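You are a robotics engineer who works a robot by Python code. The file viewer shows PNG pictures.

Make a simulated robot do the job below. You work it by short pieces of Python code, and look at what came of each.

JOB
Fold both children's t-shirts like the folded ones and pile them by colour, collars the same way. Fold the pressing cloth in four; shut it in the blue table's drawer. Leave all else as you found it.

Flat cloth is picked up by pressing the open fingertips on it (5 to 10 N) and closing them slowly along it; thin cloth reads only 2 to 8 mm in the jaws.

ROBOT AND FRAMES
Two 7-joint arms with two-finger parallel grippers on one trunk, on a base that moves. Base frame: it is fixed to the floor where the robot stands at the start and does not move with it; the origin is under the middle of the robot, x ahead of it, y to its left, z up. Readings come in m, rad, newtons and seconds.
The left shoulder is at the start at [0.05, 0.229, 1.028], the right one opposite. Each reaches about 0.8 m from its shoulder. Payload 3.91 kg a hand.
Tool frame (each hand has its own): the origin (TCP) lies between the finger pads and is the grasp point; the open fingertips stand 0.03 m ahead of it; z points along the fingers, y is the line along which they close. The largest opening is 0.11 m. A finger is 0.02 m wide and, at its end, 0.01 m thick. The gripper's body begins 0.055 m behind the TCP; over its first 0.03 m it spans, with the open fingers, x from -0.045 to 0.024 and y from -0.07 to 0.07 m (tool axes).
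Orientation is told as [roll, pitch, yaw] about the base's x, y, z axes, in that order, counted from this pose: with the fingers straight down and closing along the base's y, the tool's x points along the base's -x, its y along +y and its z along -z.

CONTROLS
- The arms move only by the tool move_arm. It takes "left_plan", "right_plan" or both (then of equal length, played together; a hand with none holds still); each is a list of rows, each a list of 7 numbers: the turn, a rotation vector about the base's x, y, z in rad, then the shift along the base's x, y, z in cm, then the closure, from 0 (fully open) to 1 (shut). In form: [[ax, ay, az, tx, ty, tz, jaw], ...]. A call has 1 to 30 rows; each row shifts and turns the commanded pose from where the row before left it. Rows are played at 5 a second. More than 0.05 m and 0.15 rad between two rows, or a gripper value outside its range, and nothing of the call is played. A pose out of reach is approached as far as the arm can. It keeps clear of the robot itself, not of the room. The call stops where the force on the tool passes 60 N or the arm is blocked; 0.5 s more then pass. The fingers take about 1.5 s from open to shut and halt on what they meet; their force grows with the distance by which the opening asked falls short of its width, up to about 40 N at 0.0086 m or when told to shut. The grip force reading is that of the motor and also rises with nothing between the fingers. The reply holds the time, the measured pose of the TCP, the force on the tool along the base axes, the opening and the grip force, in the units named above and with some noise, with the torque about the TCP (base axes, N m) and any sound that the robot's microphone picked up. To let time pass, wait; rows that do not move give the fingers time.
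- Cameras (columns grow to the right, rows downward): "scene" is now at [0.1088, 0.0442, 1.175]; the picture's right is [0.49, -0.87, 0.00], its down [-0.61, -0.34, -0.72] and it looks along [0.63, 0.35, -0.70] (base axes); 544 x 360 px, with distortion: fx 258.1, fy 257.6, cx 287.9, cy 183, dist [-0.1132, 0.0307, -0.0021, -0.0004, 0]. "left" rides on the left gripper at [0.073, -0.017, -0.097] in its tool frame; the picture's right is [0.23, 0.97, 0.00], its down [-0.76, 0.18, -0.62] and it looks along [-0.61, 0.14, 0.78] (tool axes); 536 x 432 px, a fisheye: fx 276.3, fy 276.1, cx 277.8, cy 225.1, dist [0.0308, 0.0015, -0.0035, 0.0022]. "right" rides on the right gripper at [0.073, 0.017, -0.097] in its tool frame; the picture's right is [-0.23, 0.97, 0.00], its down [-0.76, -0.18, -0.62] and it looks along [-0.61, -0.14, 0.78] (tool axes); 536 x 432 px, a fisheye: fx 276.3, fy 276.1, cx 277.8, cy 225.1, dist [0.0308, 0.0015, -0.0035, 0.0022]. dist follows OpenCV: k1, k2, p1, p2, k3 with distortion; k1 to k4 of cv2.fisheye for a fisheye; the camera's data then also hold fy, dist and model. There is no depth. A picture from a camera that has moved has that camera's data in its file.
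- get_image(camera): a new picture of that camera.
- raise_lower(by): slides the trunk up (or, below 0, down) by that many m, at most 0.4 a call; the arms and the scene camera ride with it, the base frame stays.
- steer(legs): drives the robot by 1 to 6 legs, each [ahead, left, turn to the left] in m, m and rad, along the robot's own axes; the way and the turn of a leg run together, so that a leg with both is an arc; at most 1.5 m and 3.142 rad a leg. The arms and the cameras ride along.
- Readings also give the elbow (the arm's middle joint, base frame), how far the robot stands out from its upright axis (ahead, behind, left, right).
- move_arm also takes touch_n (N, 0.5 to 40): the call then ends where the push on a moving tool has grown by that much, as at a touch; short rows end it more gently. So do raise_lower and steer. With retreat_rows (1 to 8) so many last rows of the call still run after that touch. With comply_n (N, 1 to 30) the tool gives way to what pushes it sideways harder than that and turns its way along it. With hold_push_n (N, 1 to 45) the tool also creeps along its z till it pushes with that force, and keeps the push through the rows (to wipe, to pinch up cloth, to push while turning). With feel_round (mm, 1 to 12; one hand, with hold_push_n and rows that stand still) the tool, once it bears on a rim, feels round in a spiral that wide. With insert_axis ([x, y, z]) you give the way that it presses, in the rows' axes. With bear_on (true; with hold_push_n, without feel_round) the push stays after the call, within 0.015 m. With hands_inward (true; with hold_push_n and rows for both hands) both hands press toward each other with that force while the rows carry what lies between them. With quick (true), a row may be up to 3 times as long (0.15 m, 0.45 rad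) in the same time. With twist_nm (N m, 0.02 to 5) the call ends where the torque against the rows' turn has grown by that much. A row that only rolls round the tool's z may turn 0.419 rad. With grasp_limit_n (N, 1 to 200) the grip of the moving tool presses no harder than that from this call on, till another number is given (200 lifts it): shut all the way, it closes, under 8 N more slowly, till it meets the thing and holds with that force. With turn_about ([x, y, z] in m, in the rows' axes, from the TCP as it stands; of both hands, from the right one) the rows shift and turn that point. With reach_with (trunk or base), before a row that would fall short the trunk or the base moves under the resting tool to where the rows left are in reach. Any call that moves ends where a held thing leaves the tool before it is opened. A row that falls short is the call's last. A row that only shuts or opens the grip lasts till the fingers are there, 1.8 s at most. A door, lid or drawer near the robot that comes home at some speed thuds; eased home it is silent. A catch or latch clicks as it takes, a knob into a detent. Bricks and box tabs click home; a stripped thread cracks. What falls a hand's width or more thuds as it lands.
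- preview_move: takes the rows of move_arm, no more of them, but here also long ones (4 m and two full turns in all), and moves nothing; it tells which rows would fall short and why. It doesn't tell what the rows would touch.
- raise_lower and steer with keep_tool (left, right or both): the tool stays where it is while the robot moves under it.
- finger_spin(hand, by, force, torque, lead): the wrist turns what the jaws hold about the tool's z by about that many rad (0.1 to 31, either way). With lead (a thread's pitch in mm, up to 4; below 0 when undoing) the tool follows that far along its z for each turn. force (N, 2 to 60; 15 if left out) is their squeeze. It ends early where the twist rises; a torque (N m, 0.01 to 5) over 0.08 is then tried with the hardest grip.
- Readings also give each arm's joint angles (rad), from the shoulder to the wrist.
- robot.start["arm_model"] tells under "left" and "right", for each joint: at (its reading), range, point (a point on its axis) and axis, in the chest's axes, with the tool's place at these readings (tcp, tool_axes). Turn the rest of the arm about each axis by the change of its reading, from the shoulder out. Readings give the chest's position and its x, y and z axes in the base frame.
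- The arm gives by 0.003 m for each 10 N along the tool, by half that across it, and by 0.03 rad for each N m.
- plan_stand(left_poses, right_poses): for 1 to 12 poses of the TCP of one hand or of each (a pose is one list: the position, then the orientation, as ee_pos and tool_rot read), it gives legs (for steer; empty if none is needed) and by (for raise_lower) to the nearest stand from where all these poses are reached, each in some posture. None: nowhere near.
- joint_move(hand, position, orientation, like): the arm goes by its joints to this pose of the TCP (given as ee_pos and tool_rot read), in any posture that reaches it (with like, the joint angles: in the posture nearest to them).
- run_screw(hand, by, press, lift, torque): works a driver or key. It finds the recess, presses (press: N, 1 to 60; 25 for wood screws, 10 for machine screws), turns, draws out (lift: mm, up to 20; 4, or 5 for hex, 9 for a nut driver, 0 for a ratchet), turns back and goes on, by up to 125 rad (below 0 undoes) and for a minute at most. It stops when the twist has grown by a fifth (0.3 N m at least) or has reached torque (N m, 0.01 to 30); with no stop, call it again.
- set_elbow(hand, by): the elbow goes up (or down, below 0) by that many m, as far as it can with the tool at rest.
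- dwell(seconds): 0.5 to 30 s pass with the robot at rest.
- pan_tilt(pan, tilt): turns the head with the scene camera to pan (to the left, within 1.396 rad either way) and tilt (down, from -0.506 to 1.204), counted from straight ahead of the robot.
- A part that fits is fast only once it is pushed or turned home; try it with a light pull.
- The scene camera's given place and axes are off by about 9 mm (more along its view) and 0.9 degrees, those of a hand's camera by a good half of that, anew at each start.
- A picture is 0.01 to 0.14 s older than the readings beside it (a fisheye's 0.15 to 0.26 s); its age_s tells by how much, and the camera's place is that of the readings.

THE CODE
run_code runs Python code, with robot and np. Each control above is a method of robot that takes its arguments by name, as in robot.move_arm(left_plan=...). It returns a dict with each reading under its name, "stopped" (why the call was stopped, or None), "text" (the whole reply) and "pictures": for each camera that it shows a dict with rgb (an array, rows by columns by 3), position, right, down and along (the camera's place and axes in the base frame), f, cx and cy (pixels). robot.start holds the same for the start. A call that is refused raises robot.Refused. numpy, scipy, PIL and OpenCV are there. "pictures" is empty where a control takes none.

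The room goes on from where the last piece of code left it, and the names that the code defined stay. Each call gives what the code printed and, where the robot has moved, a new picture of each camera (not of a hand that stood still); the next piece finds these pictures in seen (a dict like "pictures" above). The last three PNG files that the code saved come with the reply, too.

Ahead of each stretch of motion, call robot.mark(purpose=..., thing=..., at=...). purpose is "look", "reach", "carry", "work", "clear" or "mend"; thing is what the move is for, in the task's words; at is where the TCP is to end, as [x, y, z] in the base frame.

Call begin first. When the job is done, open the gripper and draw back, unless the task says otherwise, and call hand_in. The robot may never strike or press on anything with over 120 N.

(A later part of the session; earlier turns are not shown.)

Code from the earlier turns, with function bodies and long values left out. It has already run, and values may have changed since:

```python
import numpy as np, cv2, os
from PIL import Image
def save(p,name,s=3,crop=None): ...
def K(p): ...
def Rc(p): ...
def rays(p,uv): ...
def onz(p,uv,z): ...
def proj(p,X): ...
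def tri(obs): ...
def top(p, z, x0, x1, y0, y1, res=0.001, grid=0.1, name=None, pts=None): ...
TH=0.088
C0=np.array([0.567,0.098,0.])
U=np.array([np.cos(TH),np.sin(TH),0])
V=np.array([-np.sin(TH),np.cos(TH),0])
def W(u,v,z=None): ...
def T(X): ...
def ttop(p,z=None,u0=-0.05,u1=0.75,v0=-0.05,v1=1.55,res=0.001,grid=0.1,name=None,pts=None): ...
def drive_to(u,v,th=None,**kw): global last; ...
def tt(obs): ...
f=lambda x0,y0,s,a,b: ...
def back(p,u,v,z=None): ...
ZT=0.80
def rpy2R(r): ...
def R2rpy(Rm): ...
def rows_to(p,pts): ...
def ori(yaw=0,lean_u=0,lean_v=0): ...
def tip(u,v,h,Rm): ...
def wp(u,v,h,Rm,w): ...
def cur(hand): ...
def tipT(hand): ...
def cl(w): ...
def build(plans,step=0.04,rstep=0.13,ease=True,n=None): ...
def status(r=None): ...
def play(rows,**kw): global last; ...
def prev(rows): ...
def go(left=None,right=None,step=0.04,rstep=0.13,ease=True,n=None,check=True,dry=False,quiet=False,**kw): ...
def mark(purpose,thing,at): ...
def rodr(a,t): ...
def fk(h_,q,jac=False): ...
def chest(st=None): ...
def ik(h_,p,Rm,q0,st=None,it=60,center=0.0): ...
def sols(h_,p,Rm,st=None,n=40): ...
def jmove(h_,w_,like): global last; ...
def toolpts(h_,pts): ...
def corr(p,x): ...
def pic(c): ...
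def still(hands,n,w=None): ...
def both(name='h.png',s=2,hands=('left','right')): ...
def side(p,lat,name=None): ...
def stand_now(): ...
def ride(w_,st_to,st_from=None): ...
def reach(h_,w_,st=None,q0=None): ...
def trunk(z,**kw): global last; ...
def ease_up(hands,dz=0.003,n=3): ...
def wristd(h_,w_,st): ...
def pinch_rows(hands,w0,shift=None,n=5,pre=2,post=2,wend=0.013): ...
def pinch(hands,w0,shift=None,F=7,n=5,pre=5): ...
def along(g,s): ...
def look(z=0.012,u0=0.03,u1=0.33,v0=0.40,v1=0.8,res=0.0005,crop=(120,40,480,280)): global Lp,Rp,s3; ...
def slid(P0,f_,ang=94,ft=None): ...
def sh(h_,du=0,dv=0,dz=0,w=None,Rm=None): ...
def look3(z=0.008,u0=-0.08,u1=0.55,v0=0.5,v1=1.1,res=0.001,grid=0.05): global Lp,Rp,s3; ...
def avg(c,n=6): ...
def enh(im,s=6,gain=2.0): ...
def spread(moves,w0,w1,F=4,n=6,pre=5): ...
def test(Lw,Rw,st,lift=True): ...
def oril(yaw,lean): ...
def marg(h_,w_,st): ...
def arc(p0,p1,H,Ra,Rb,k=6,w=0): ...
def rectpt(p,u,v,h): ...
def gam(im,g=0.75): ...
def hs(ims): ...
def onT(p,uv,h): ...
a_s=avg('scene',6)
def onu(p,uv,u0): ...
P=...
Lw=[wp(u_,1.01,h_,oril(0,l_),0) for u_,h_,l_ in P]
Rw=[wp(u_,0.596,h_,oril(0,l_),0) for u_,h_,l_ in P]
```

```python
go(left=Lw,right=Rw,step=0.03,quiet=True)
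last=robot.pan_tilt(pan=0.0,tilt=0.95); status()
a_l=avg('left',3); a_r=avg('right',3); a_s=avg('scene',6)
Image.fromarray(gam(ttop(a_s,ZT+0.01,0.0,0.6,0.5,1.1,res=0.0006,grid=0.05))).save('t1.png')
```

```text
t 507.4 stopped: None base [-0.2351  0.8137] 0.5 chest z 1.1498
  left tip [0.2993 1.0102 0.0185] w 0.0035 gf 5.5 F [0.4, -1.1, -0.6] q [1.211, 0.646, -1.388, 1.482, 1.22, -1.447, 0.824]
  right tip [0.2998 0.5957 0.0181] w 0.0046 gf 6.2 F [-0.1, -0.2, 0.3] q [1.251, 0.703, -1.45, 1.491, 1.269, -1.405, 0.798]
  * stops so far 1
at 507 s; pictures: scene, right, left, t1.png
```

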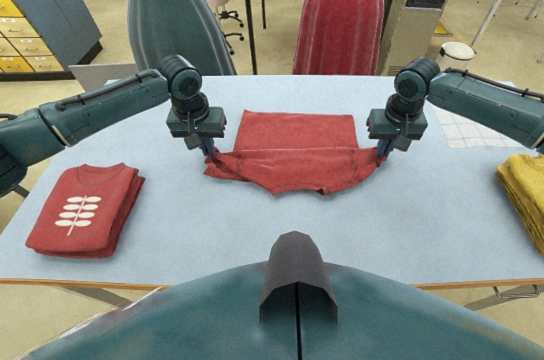

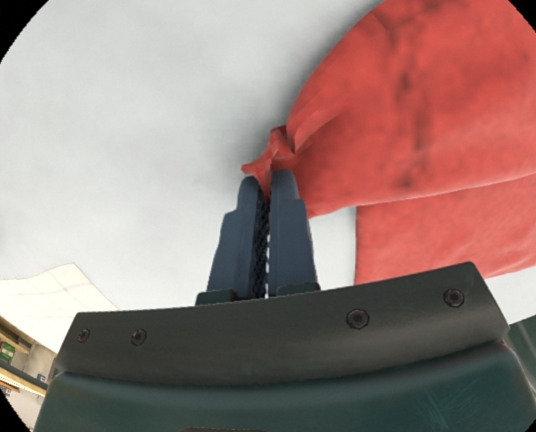

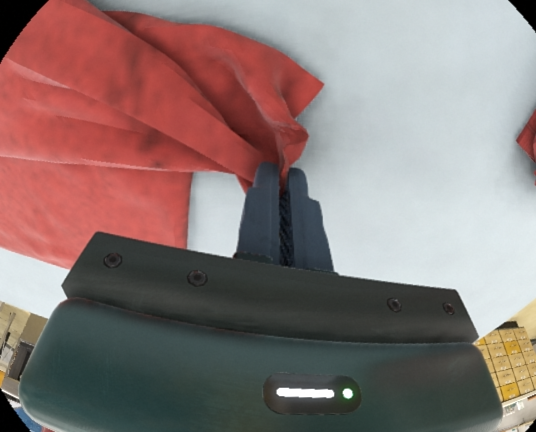

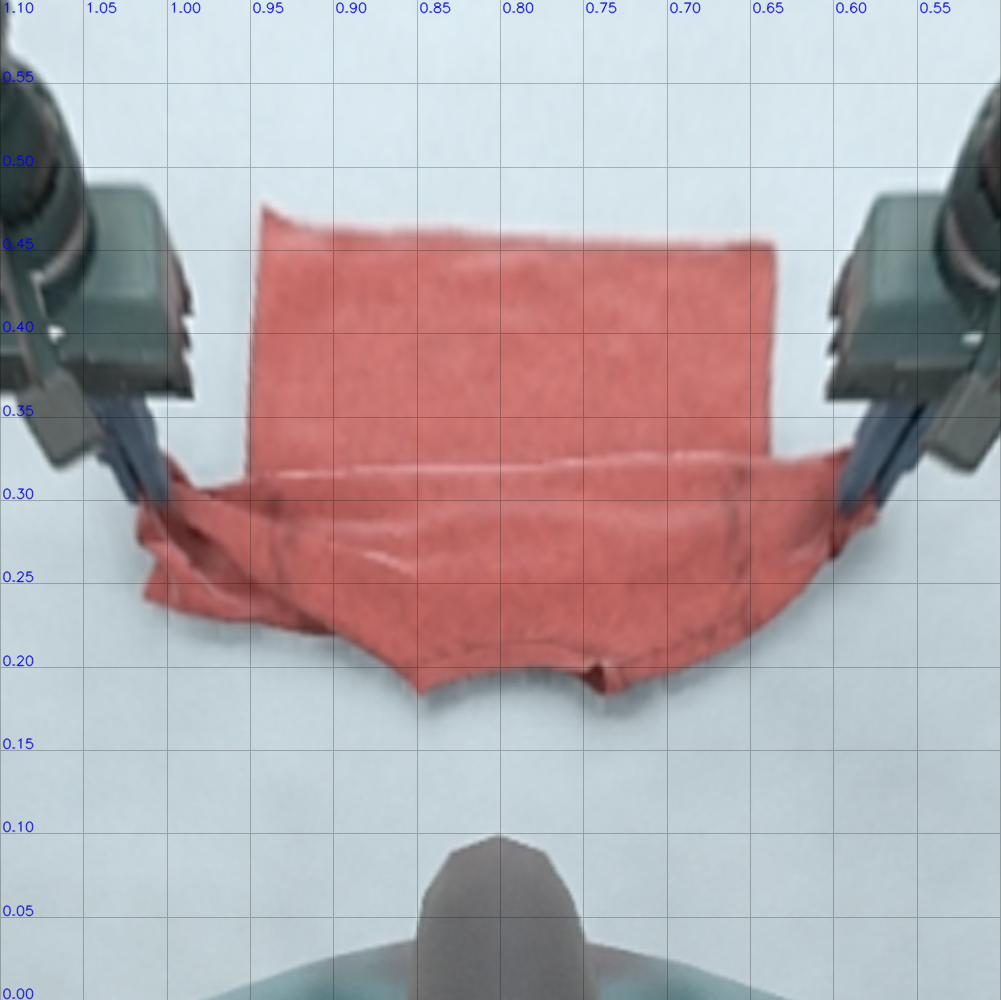

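```python
mark('work','red t-shirt',tip(0.22,1.012,0.02,oril(0,3)))
go(left=[wp(0.22,1.013,0.018,oril(0,2),0)],right=[wp(0.215,0.593,0.018,oril(0,2),0)],step=0.016)
a_s=avg('scene',4)
Image.fromarray(gam(ttop(a_s,ZT+0.01,0.0,0.6,0.5,1.1,res=0.0007,grid=0.05))).save('t1.png')
```

```text
t 509.3 stopped: None base [-0.2351  0.8137] 0.5 chest z 1.1497
  left tip [0.2202 1.0123 0.018 ] w 0.0035 gf 4.8 F [1.0, -1.1, -0.7] q [1.169, 0.789, -1.405, 1.784, 1.246, -1.497, 0.979]
  right tip [0.2149 0.5928 0.0178] w 0.0046 gf 6.3 F [0.2, 0.2, 0.1] q [1.192, 0.869, -1.443, 1.817, 1.276, -1.454, 0.953]
  * left joints allow a turn about the tool's z of [4.014, -2.094]
  * right joints allow a turn about the tool's z of [2.094, -4.014]
  * stops so far 1
at 509 s; pictures: scene, right, left, t1.png
```

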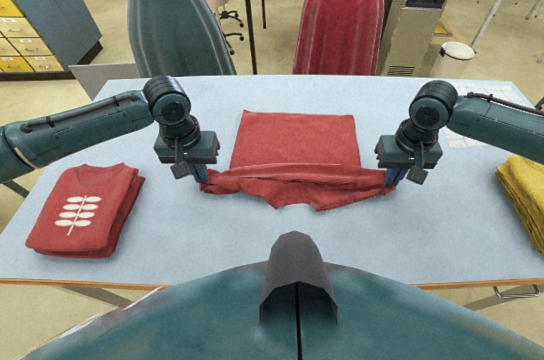

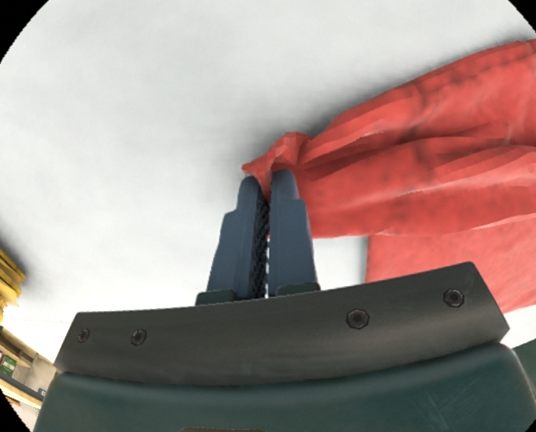

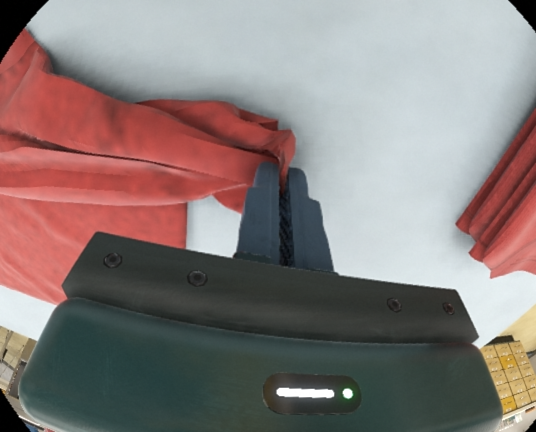

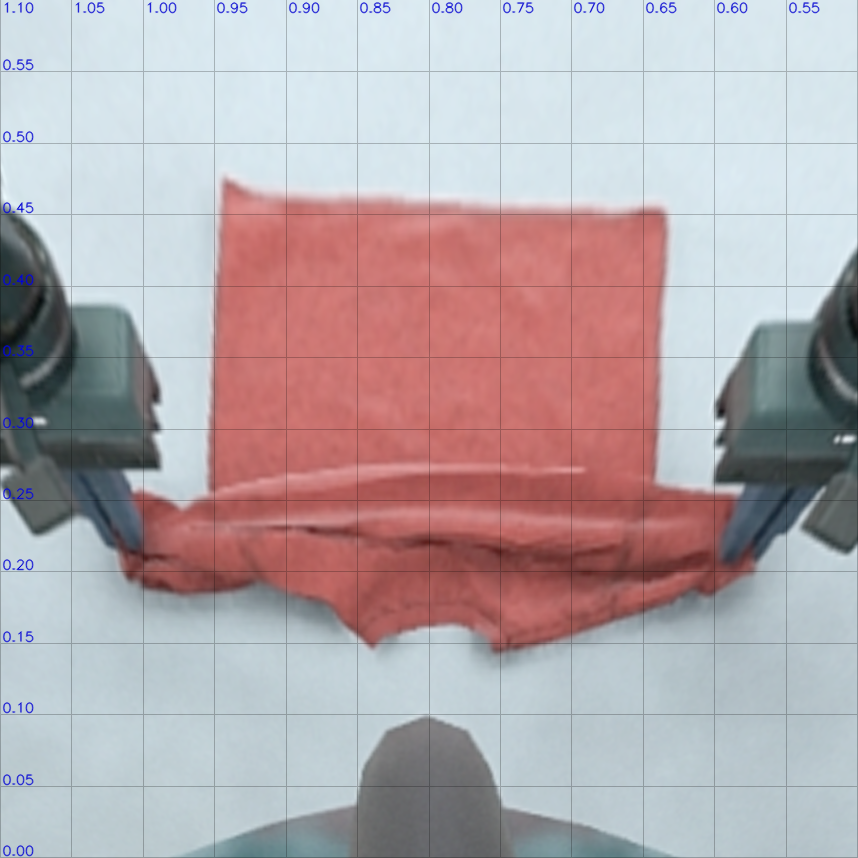

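```python
SL=ori(-80,0,-12); SR=ori(80,0,12)
mark('reach','red t-shirt',tip(0.168,0.85,0.03,SL))
Lw=[wp(0.22,1.013,0.014,oril(0,2),0.02),wp(0.22,1.015,0.016,oril(0,2),0.05),wp(0.215,1.01,0.07,ori(-15,2,-2),0.04),wp(0.18,0.89,0.075,ori(-65,0,-10),0.02),wp(0.168,0.855,0.05,SL,0.01)]
Rw=[wp(0.215,0.593,0.014,oril(0,2),0.02),wp(0.215,0.591,0.016,oril(0,2),0.05),wp(0.21,0.596,0.07,ori(15,2,2),0.04),wp(0.175,0.69,0.075,ori(65,0,10),0.02),wp(0.163,0.728,0.05,SR,0.01)]
go(left=Lw,right=Rw,step=0.04,rstep=0.145)
a_l=avg('left',4); a_r=avg('right',4); a_s=avg('scene',4)
Image.fromarray(hs([gam(ttop(a_l,ZT+0.012,0.1,0.32,0.76,1.05,res=0.0004,grid=0.05)),gam(ttop(a_r,ZT+0.012,0.1,0.32,0.55,0.84,res=0.0004,grid=0.05))])).save('t2.png')
```

```text
t 512.9 stopped: None base [-0.2351  0.8137] 0.5 chest z 1.1506
  left tip [0.1678 0.8551 0.0499] w 0.0098 gf 0.1 F [0.3, -0.9, -0.9] q [1.22, 0.548, -1.44, 1.892, 1.332, -1.408, -0.091]
  right tip [0.1631 0.7289 0.0505] w 0.0096 gf 0.0 F [0.2, -0.3, 0.3] q [1.237, 0.693, -1.464, 1.981, 1.351, -1.37, -0.119]
  * left joints allow a turn about the tool's z of [2.967, -3.142]
  * right joints allow a turn about the tool's z of [3.142, -2.793]
  * stops so far 1
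at 513 s; pictures: scene, right, left, t2.png
```

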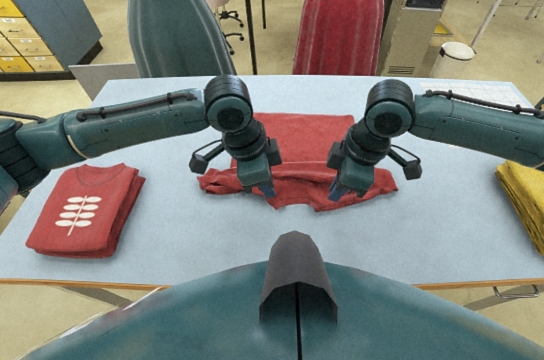

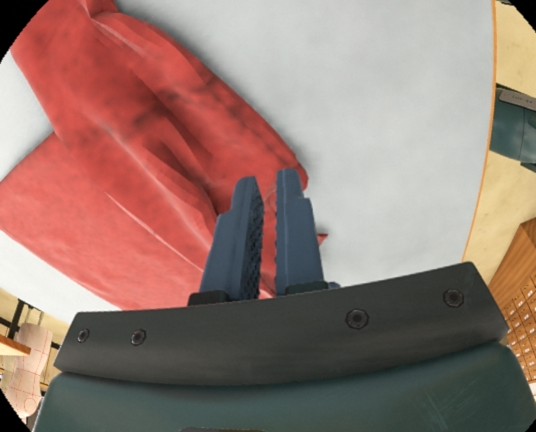

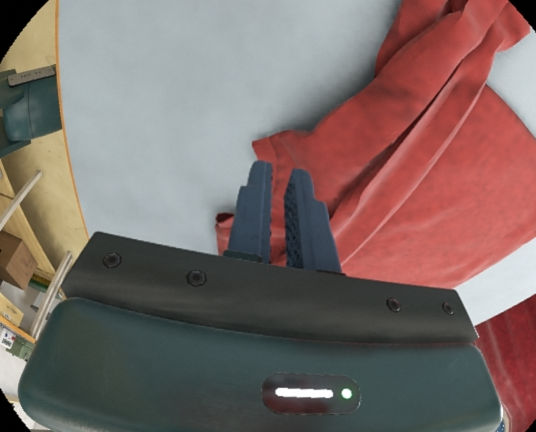

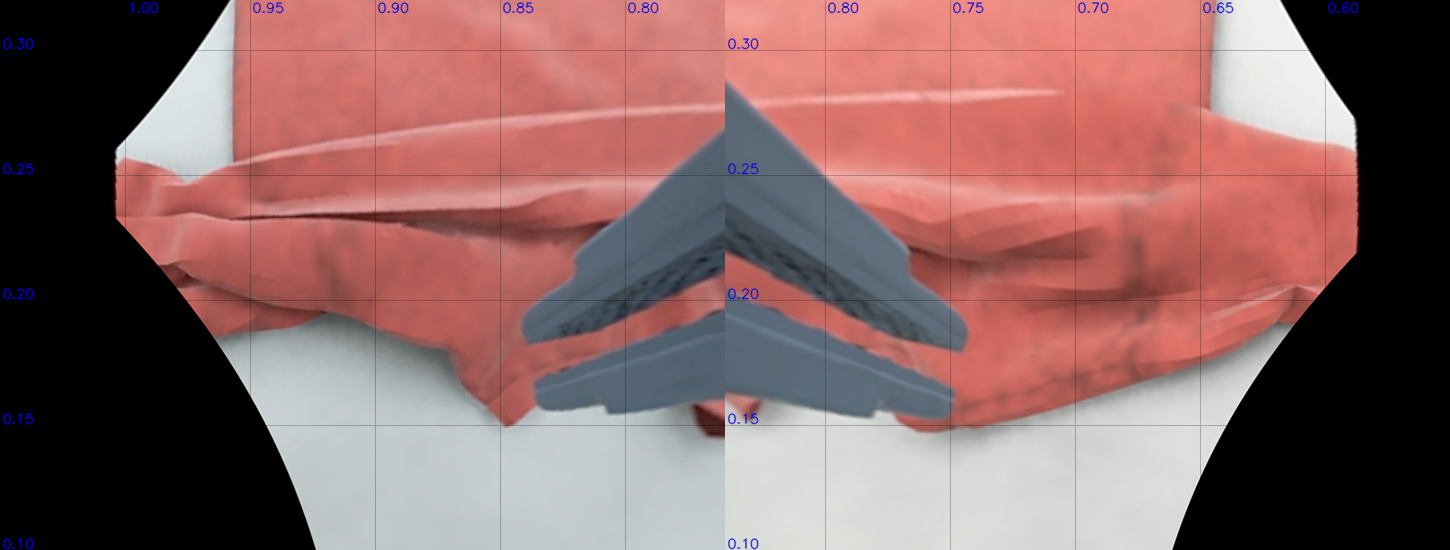

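```python
mark('work','red t-shirt',tip(0.03,0.858,0.006,SL))
go(left=[wp(0.172,0.848,0.012,SL,0.0)],right=[wp(0.167,0.733,0.012,SR,0.0)],step=0.02,quiet=True)
n=10
dl=(-0.143*U+0.012*V)*100/n; dr=(-0.143*U-0.006*V)*100/n
rows={'left_plan':[[0,0,0,0,0,0,1.0]]*4+[[0,0,0,*map(float,dl),1.0]]*n,'right_plan':[[0,0,0,0,0,0,1.0]]*4+[[0,0,0,*map(float,dr),1.0]]*n}
t=prev(rows); print(t)
if 'every row' in t: play(rows,hold_push_n=5); status()
a_l=avg('left',4); a_r=avg('right',4); a_s=avg('scene',4)
Image.fromarray(gam(ttop(a_s,ZT+0.01,0.0,0.6,0.5,1.1,res=0.0007,grid=0.05))).save('t1.png')
```

```text
every row is in reach
t 517.3 stopped: None base [-0.2351  0.8137] 0.5 chest z 1.1505
  left tip [0.0299 0.8579 0.0061] w 0.0 gf 27.1 F [1.9, -1.0, 7.0] q [1.025, 0.613, -1.574, 2.309, 0.993, -1.426, 0.276]
  right tip [0.0243 0.7283 0.0051] w 0.0 gf 31.2 F [1.5, 0.5, 5.1] q [1.042, 0.777, -1.609, 2.386, 0.998, -1.354, 0.223]
  * left joints allow a turn about the tool's z of [4.014, -3.316]
  * right joints allow a turn about the tool's z of [3.316, -3.84]
  * stops so far 1
at 517 s; pictures: scene, right, left, t1.png
```

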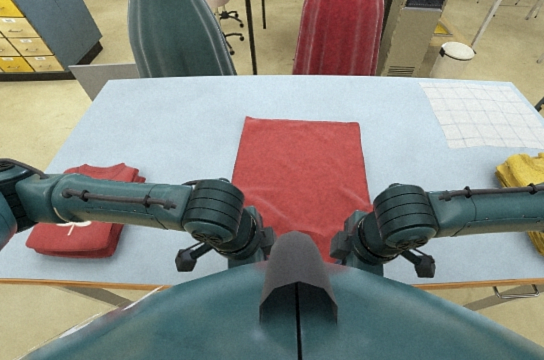

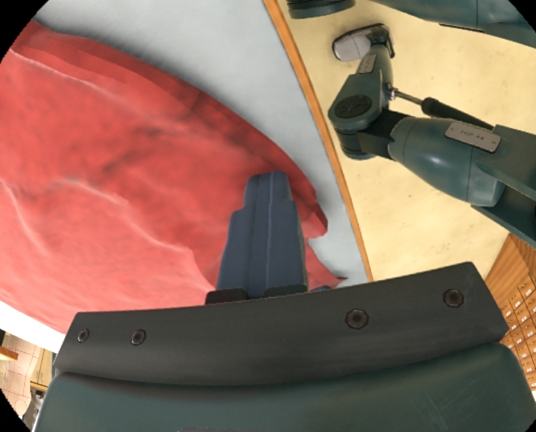

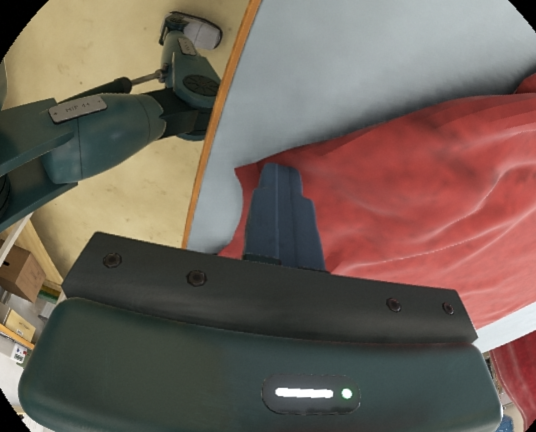

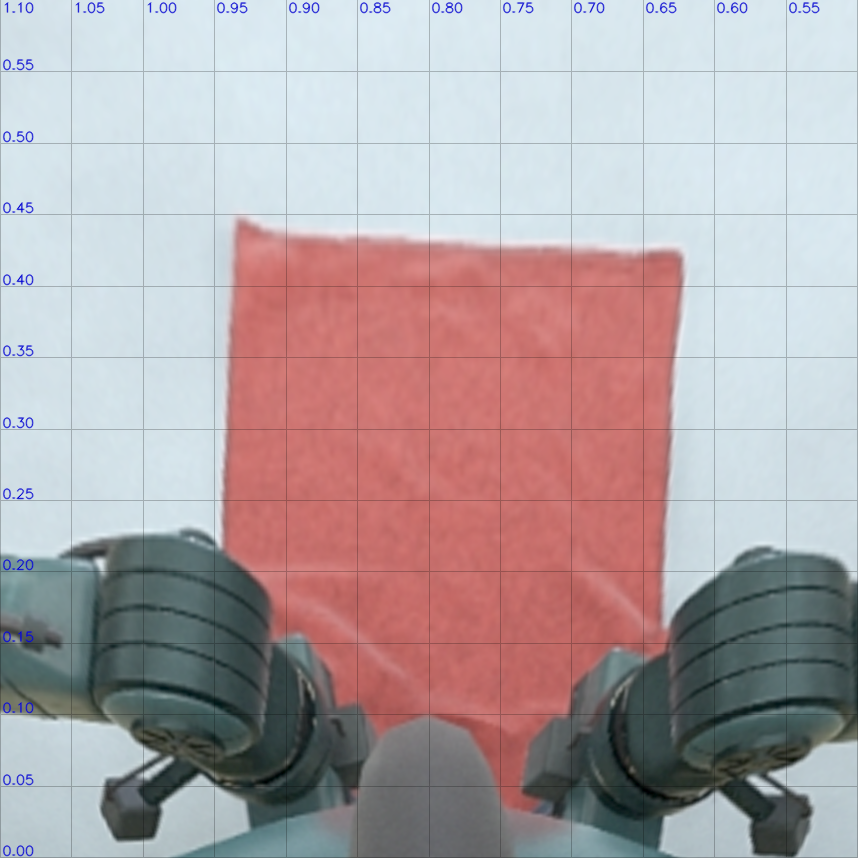

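```python
mark('reach','red t-shirt',tip(0.14,1.02,0.11,ori(-40,0,-5)))
go(left=[sh('left',0.005,0.004,0.04),wp(0.13,1.02,0.12,ori(-40,0,-5),0.03)],right=[sh('right',0.005,-0.004,0.04),wp(0.13,0.57,0.12,ori(40,0,5),0.03)],step=0.045,rstep=0.145)
a_l=avg('left',4); a_r=avg('right',4); a_s=avg('scene',6)
Image.fromarray(enh(gam(ttop(a_s,ZT+0.008,0.0,0.5,0.52,1.08,res=0.0006,grid=0.05)),1,1.0)).save('t1.png')
Image.fromarray(hs([gam(ttop(a_l,ZT+0.01,-0.02,0.26,0.78,1.06,res=0.0004,grid=0.05)),gam(ttop(a_r,ZT+0.01,-0.02,0.26,0.54,0.82,res=0.0004,grid=0.05))])).save('t2.png')
```

```text
t 519.3 stopped: None base [-0.2351  0.8137] 0.5 chest z 1.1505
  left tip [0.1282 1.0204 0.1169] w 0.0304 gf 0.0 F [0.8, -1.1, -0.7] q [1.21, 1.033, -1.208, 2.19, 1.501, -1.635, 0.424]
  right tip [0.1289 0.5696 0.1177] w 0.0301 gf 0.0 F [0.0, -0.3, 0.2] q [1.264, 1.171, -1.272, 2.197, 1.536, -1.573, 0.318]
  * left joints allow a turn about the tool's z of [3.316, -2.443]
  * right joints allow a turn about the tool's z of [2.618, -3.316]
  * stops so far 1
at 519 s; pictures: scene, right, left, t1.png, t2.png
```

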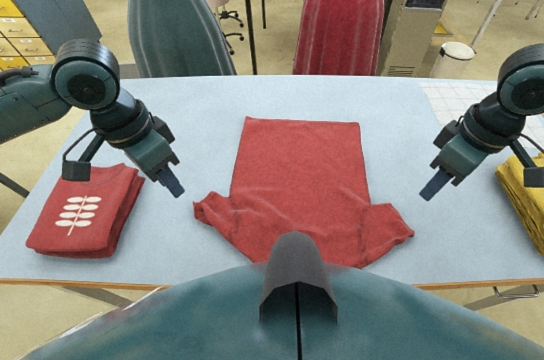

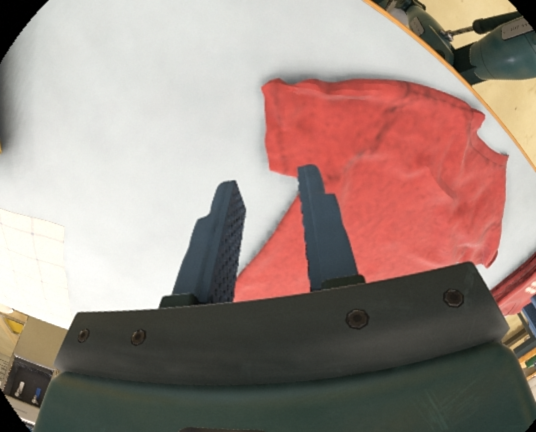

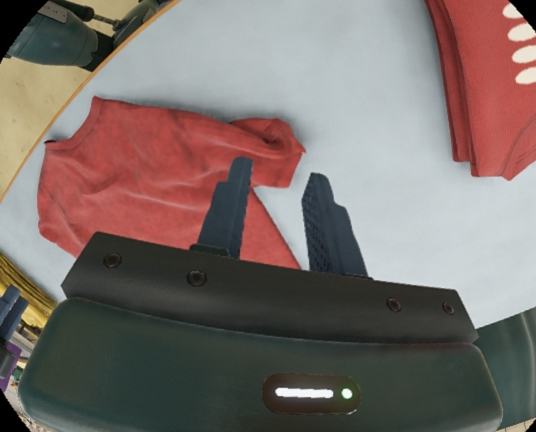

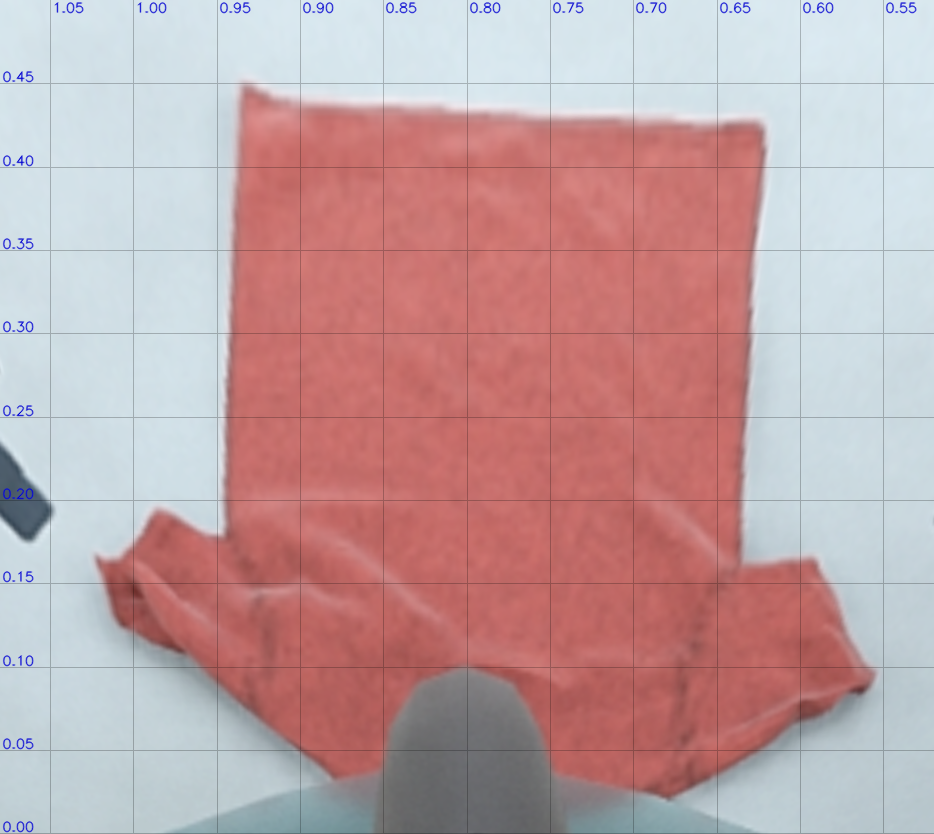

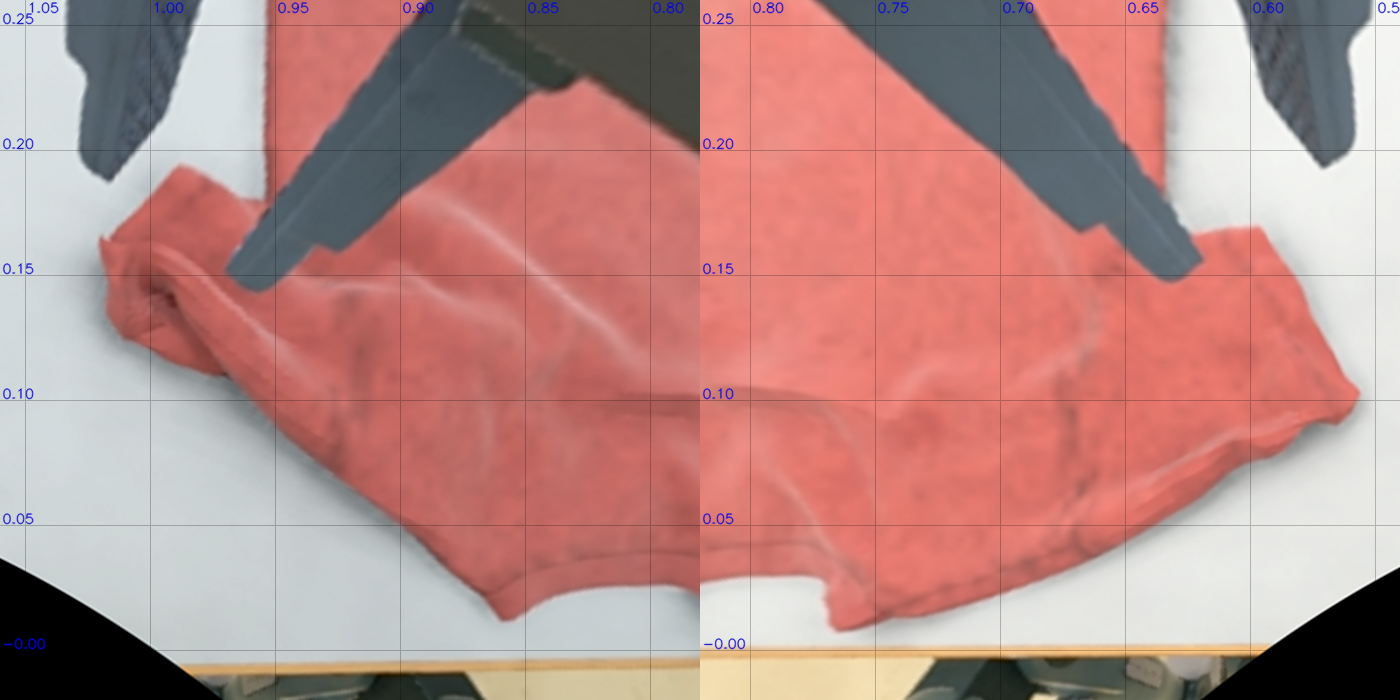

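```python
st=(-0.225,0.86,12,1.15)
mark('work','red t-shirt',tip(0.05,0.925,0.006,ori(-30)))
go(left=[ride(wp(0.088,0.925,0.08,ori(-30,0,-3),0.0),st)],right=[ride(wp(0.36,0.80,0.12,oril(8,18),0.03),st)],step=0.048,rstep=0.145,quiet=True)
drive_to(st[0],st[1],TH+np.radians(st[2]))
RF=oril(8,22)
go(left=[wp(0.088,0.917,0.011,ori(-30),0.0)],right=[wp(0.40,0.90,0.08,RF,0.03)],step=0.03,quiet=True)
n=4; dl=(-0.036*U+0.010*V)*100/n
play({'left_plan':[[0,0,0,0,0,0,1.0]]*3+[[0,0,0,*map(float,dl),1.0]]*n},hold_push_n=5); status()
mark('reach','red t-shirt',tip(0.13,1.01,0.01,ori(-15)))
go(left=[sh('left',0,0.002,0.04,0.015),wp(0.115,1.015,0.065,ori(-15),0.035)],right=[wp(0.41,0.91,0.07,RF,0.03),wp(0.415,0.925,0.055,RF,0.03)],step=0.04)
a_l=avg('left',4); a_r=avg('right',4); a_s=avg('scene',4)
Image.fromarray(hs([gam(ttop(a_l,ZT+0.008,-0.02,0.22,0.80,1.08,res=0.0004,grid=0.02)),gam(ttop(a_r,ZT+0.008,0.28,0.52,0.76,1.0,res=0.0004,grid=0.02))])).save('t2.png')
```

```text
[0.015106390843945034, 0.04498863594445979, 0.20043951023931958] None [-0.2219  0.8617  0.    ] 0.294
t 526.1 stopped: None base [-0.2218  0.862 ] 11.9 chest z 1.15
  left tip [0.0529 0.927  0.0045] w 0.0 gf 31.2 F [2.1, -1.2, 4.2] q [1.094, 0.321, -1.588, 2.079, 1.091, -1.646, 1.014]
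  right tip [0.3998 0.8997 0.0801] w 0.0301 gf 0.0 F [-0.3, -0.3, 0.3] q [1.326, 0.337, -1.395, 1.295, 0.998, -1.391, 1.033]
  * left joints allow a turn about the tool's z of [4.189, -2.269]
  * stops so far 1
t 527.6 stopped: None base [-0.2218  0.8619] 11.9 chest z 1.15
  left tip [0.1147 1.0152 0.0626] w 0.0353 gf 0.1 F [1.0, -1.1, -0.6] q [1.182, 0.56, -1.379, 2.049, 1.272, -1.696, 0.969]
  right tip [0.4154 0.9253 0.0549] w 0.0301 gf 0.0 F [-0.2, -0.4, 0.3] q [1.304, 0.216, -1.408, 1.103, 0.974, -1.325, 0.976]
  * left joints allow a turn about the tool's z of [4.014, -2.094]
  * right joints allow a turn about the tool's z of [2.618, -4.014]
  * stops so far 1
at 528 s; pictures: scene, right, left, t2.png
```

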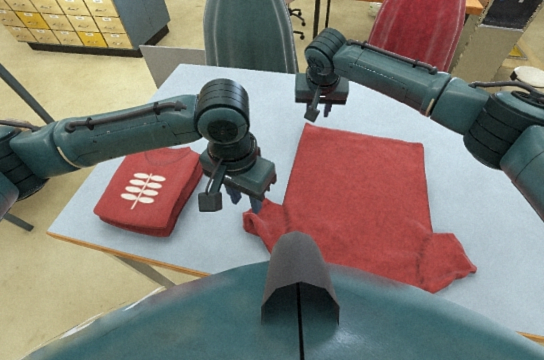

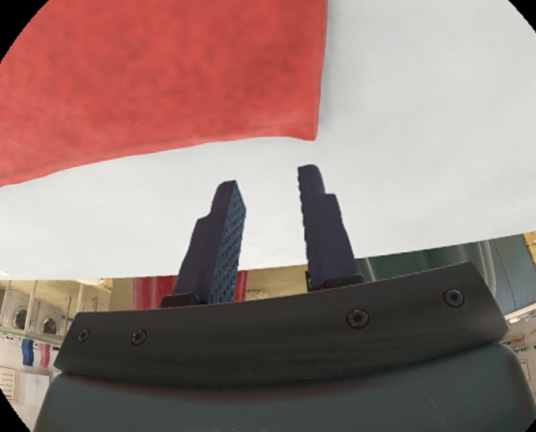

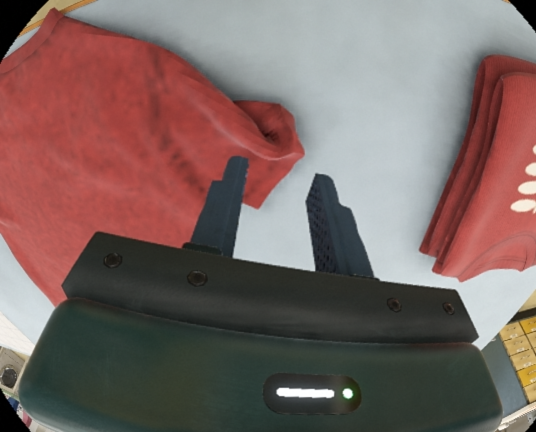

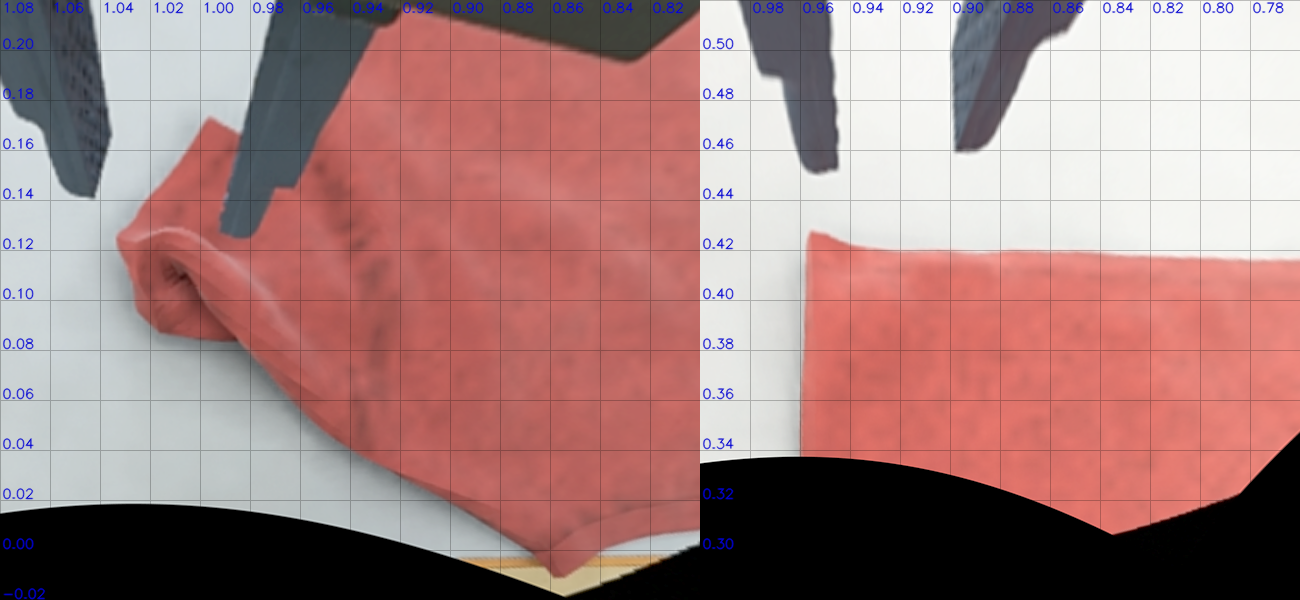

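```python
a_s=avg('scene',6)
Image.fromarray(gam(ttop(a_s,ZT+0.006,-0.02,0.48,0.52,1.08,res=0.0006,grid=0.05))).save('t1.png')
Image.fromarray(gam(ttop(a_s,ZT+0.04,-0.0,0.3,1.1,1.4,res=0.0005,grid=0.05))).save('t2.png')
```

```text
at 528 s; pictures: t1.png, t2.png
```

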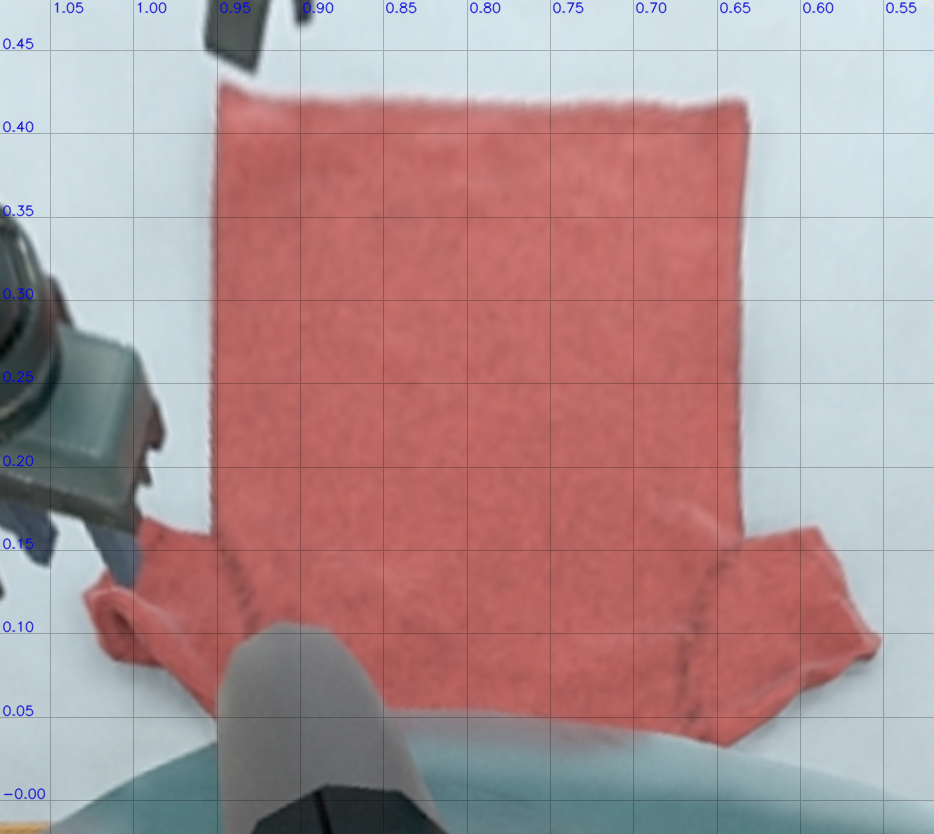

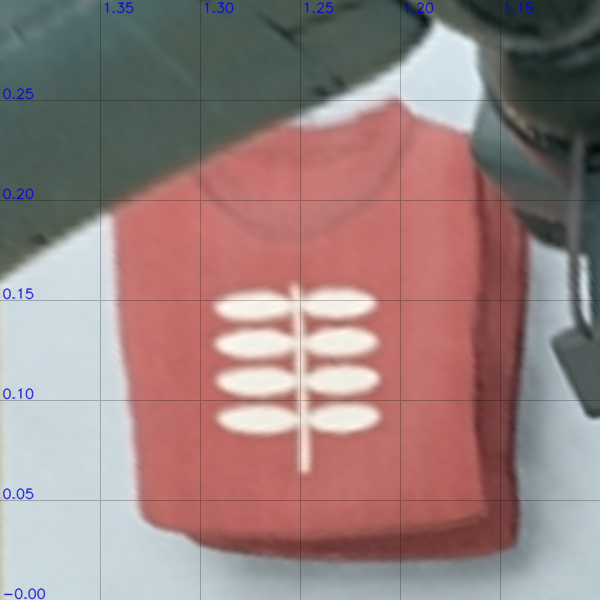

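```python
RN=ori(-8); RF=oril(5,20)
go(left=[wp(0.112,1.0155,0.035,RN,0.035),wp(0.112,1.0155,0.009,RN,0.035)],right=[wp(0.404,0.942,0.033,RF,0.03),wp(0.403,0.944,0.011,RF,0.03)],step=0.02,quiet=True)
rows={**pinch_rows(['left'],0.035,None,n=5,pre=3,post=1),**pinch_rows(['right'],0.03,None,n=5,pre=3,post=1)}
play(rows,hold_push_n=6); status()
assert last['left_grip_width']>0.001 and last['right_grip_width']>0.001
pl_=tipT('left'); pr_=tipT('right')
RNe=ori(-12,0,-8); RFe=ori(5,18,20)
Lw=arc((pl_[0],pl_[1]-0.004,0.008),(0.108,0.786,0.02),0.095,RN,RNe); Rw=arc((pr_[0],pr_[1]-0.004,0.011),(pr_[0]+0.002,0.847,0.021),0.047,RF,RFe)
mark('work','red t-shirt',Lw[-1][0])
go(left=Lw,right=Rw,step=0.028)
a_l=avg('left',3); a_r=avg('right',3); a_s=avg('scene',3)
Image.fromarray(hs([gam(ttop(p_,ZT+0.01,-0.03,0.47,0.72,0.97,res=0.0006,grid=0.05)) for p_ in (a_l,a_s,a_r)])).save('t2.png')
```

```text
t 537.1 stopped: None base [-0.2218  0.862 ] 11.9 chest z 1.1498
  left tip [0.1113 1.0147 0.0062] w 0.0025 gf 40.2 F [1.2, -1.7, 5.6] q [1.091, 0.559, -1.464, 2.0, 1.138, -1.6, 1.058]
  right tip [0.4065 0.9431 0.0064] w 0.0046 gf 4.2 F [-0.9, -0.8, 6.9] q [1.244, 0.117, -1.442, 0.955, 0.958, -1.265, 1.016]
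  * left_mean force [0.84, -1.68, 5.64]
  * right_mean force [-0.46, -0.79, 5.55]
  * left joints allow a turn about the tool's z of [4.189, -2.269]
  * right joints allow a turn about the tool's z of [2.618, -4.014]
  * stops so far 1
t 540.3 stopped: None base [-0.2218  0.862 ] 11.9 chest z 1.1498
  left tip [0.1083 0.7868 0.0163] w 0.0025 gf 40.1 F [0.4, -0.9, -0.2] q [1.098, -0.061, -1.515, 1.644, 1.119, -1.543, 1.25]
  right tip [0.4088 0.8472 0.0176] w 0.003 gf 40.4 F [0.0, 0.1, 0.5] q [1.112, 0.576, -1.265, 1.339, 1.143, -1.052, 0.852]
  * left joints allow a turn about the tool's z of [4.363, -2.094]
  * right joints allow a turn about the tool's z of [2.269, -3.84]
  * stops so far 1
at 540 s; pictures: scene, right, left, t2.png
```

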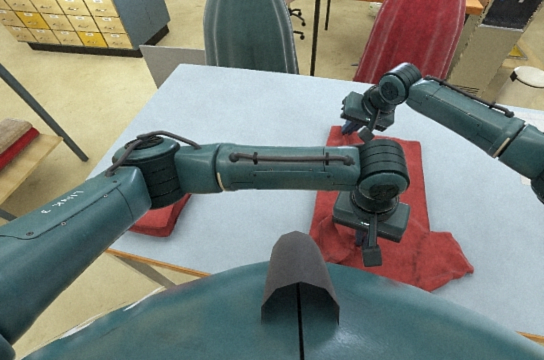

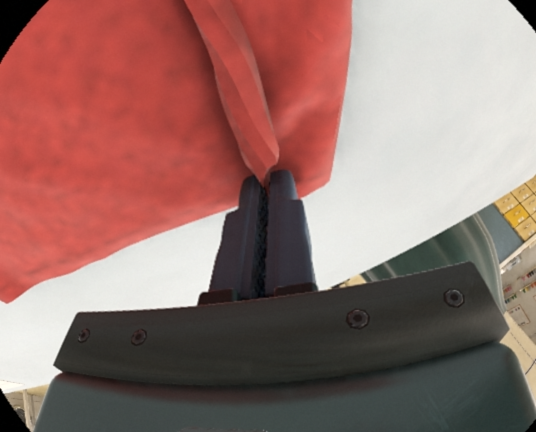

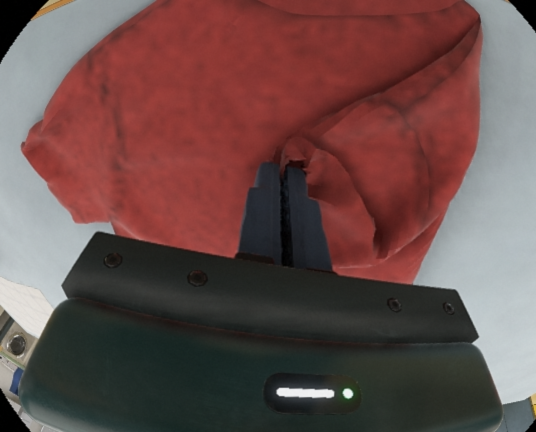

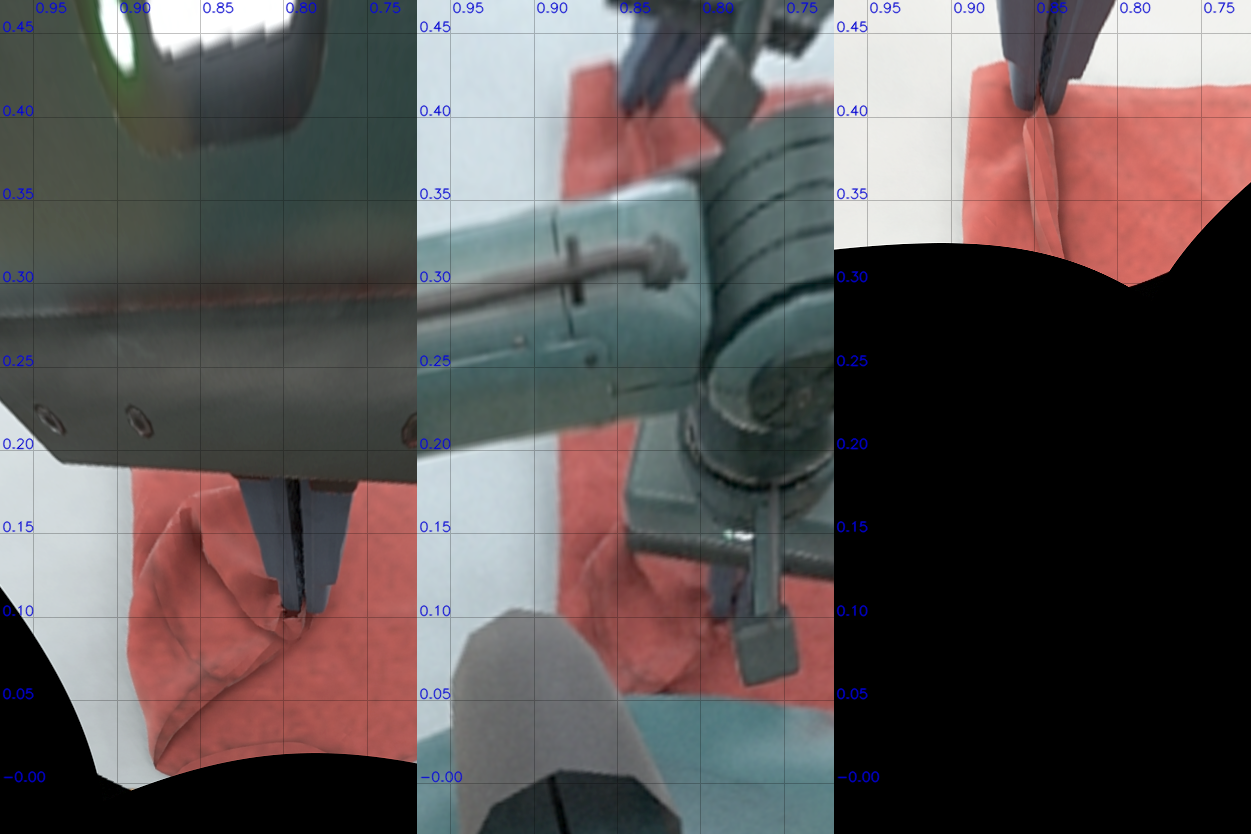

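```python
RF2=oril(5,20)
mark('clear','red t-shirt',tip(0.125,0.81,0.055,RNe))
Lw=[wp(0.108,0.786,0.017,RNe,0.012),wp(0.108,0.783,0.019,RNe,0.04),wp(0.108,0.775,0.021,RNe,0.05),wp(0.112,0.785,0.05,RNe,0.05),wp(0.122,0.80,0.06,RNe,0.05)]
Rw=[wp(0.409,0.847,0.017,ori(5,19,9),0.012),wp(0.409,0.845,0.016,RF2,0.045),wp(0.408,0.83,0.0155,RF2,0.045),wp(0.406,0.792,0.017,RF2,0.045),wp(0.385,0.785,0.065,RF2,0.045)]
go(left=Lw,right=Rw,step=0.025)
a_l=avg('left',4); a_r=avg('right',4); a_s=avg('scene',3)
Image.fromarray(hs([gam(ttop(p_,ZT+0.012,-0.03,0.47,0.72,0.97,res=0.0006,grid=0.05)) for p_ in (a_l,a_s,a_r)])).save('t2.png')
Image.fromarray(enh(gam(a_l['rgb'][0:270,180:480]),3.5,1.8)).save('l.png')
```

```text
t 542.8 stopped: None base [-0.2218  0.862 ] 11.9 chest z 1.1503
  left tip [0.1216 0.8001 0.0608] w 0.0496 gf 0.0 F [0.2, -1.3, -0.9] q [1.161, -0.033, -1.424, 1.679, 1.196, -1.618, 1.23]
  right tip [0.3849 0.7848 0.065 ] w 0.0448 gf 0.2 F [0.0, -0.1, 0.1] q [1.246, 0.665, -1.347, 1.555, 1.028, -1.391, 1.004]
  * left joints allow a turn about the tool's z of [4.189, -1.92]
  * right joints allow a turn about the tool's z of [2.618, -4.014]
  * stops so far 1
at 543 s; pictures: scene, right, left, t2.png, l.png
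```

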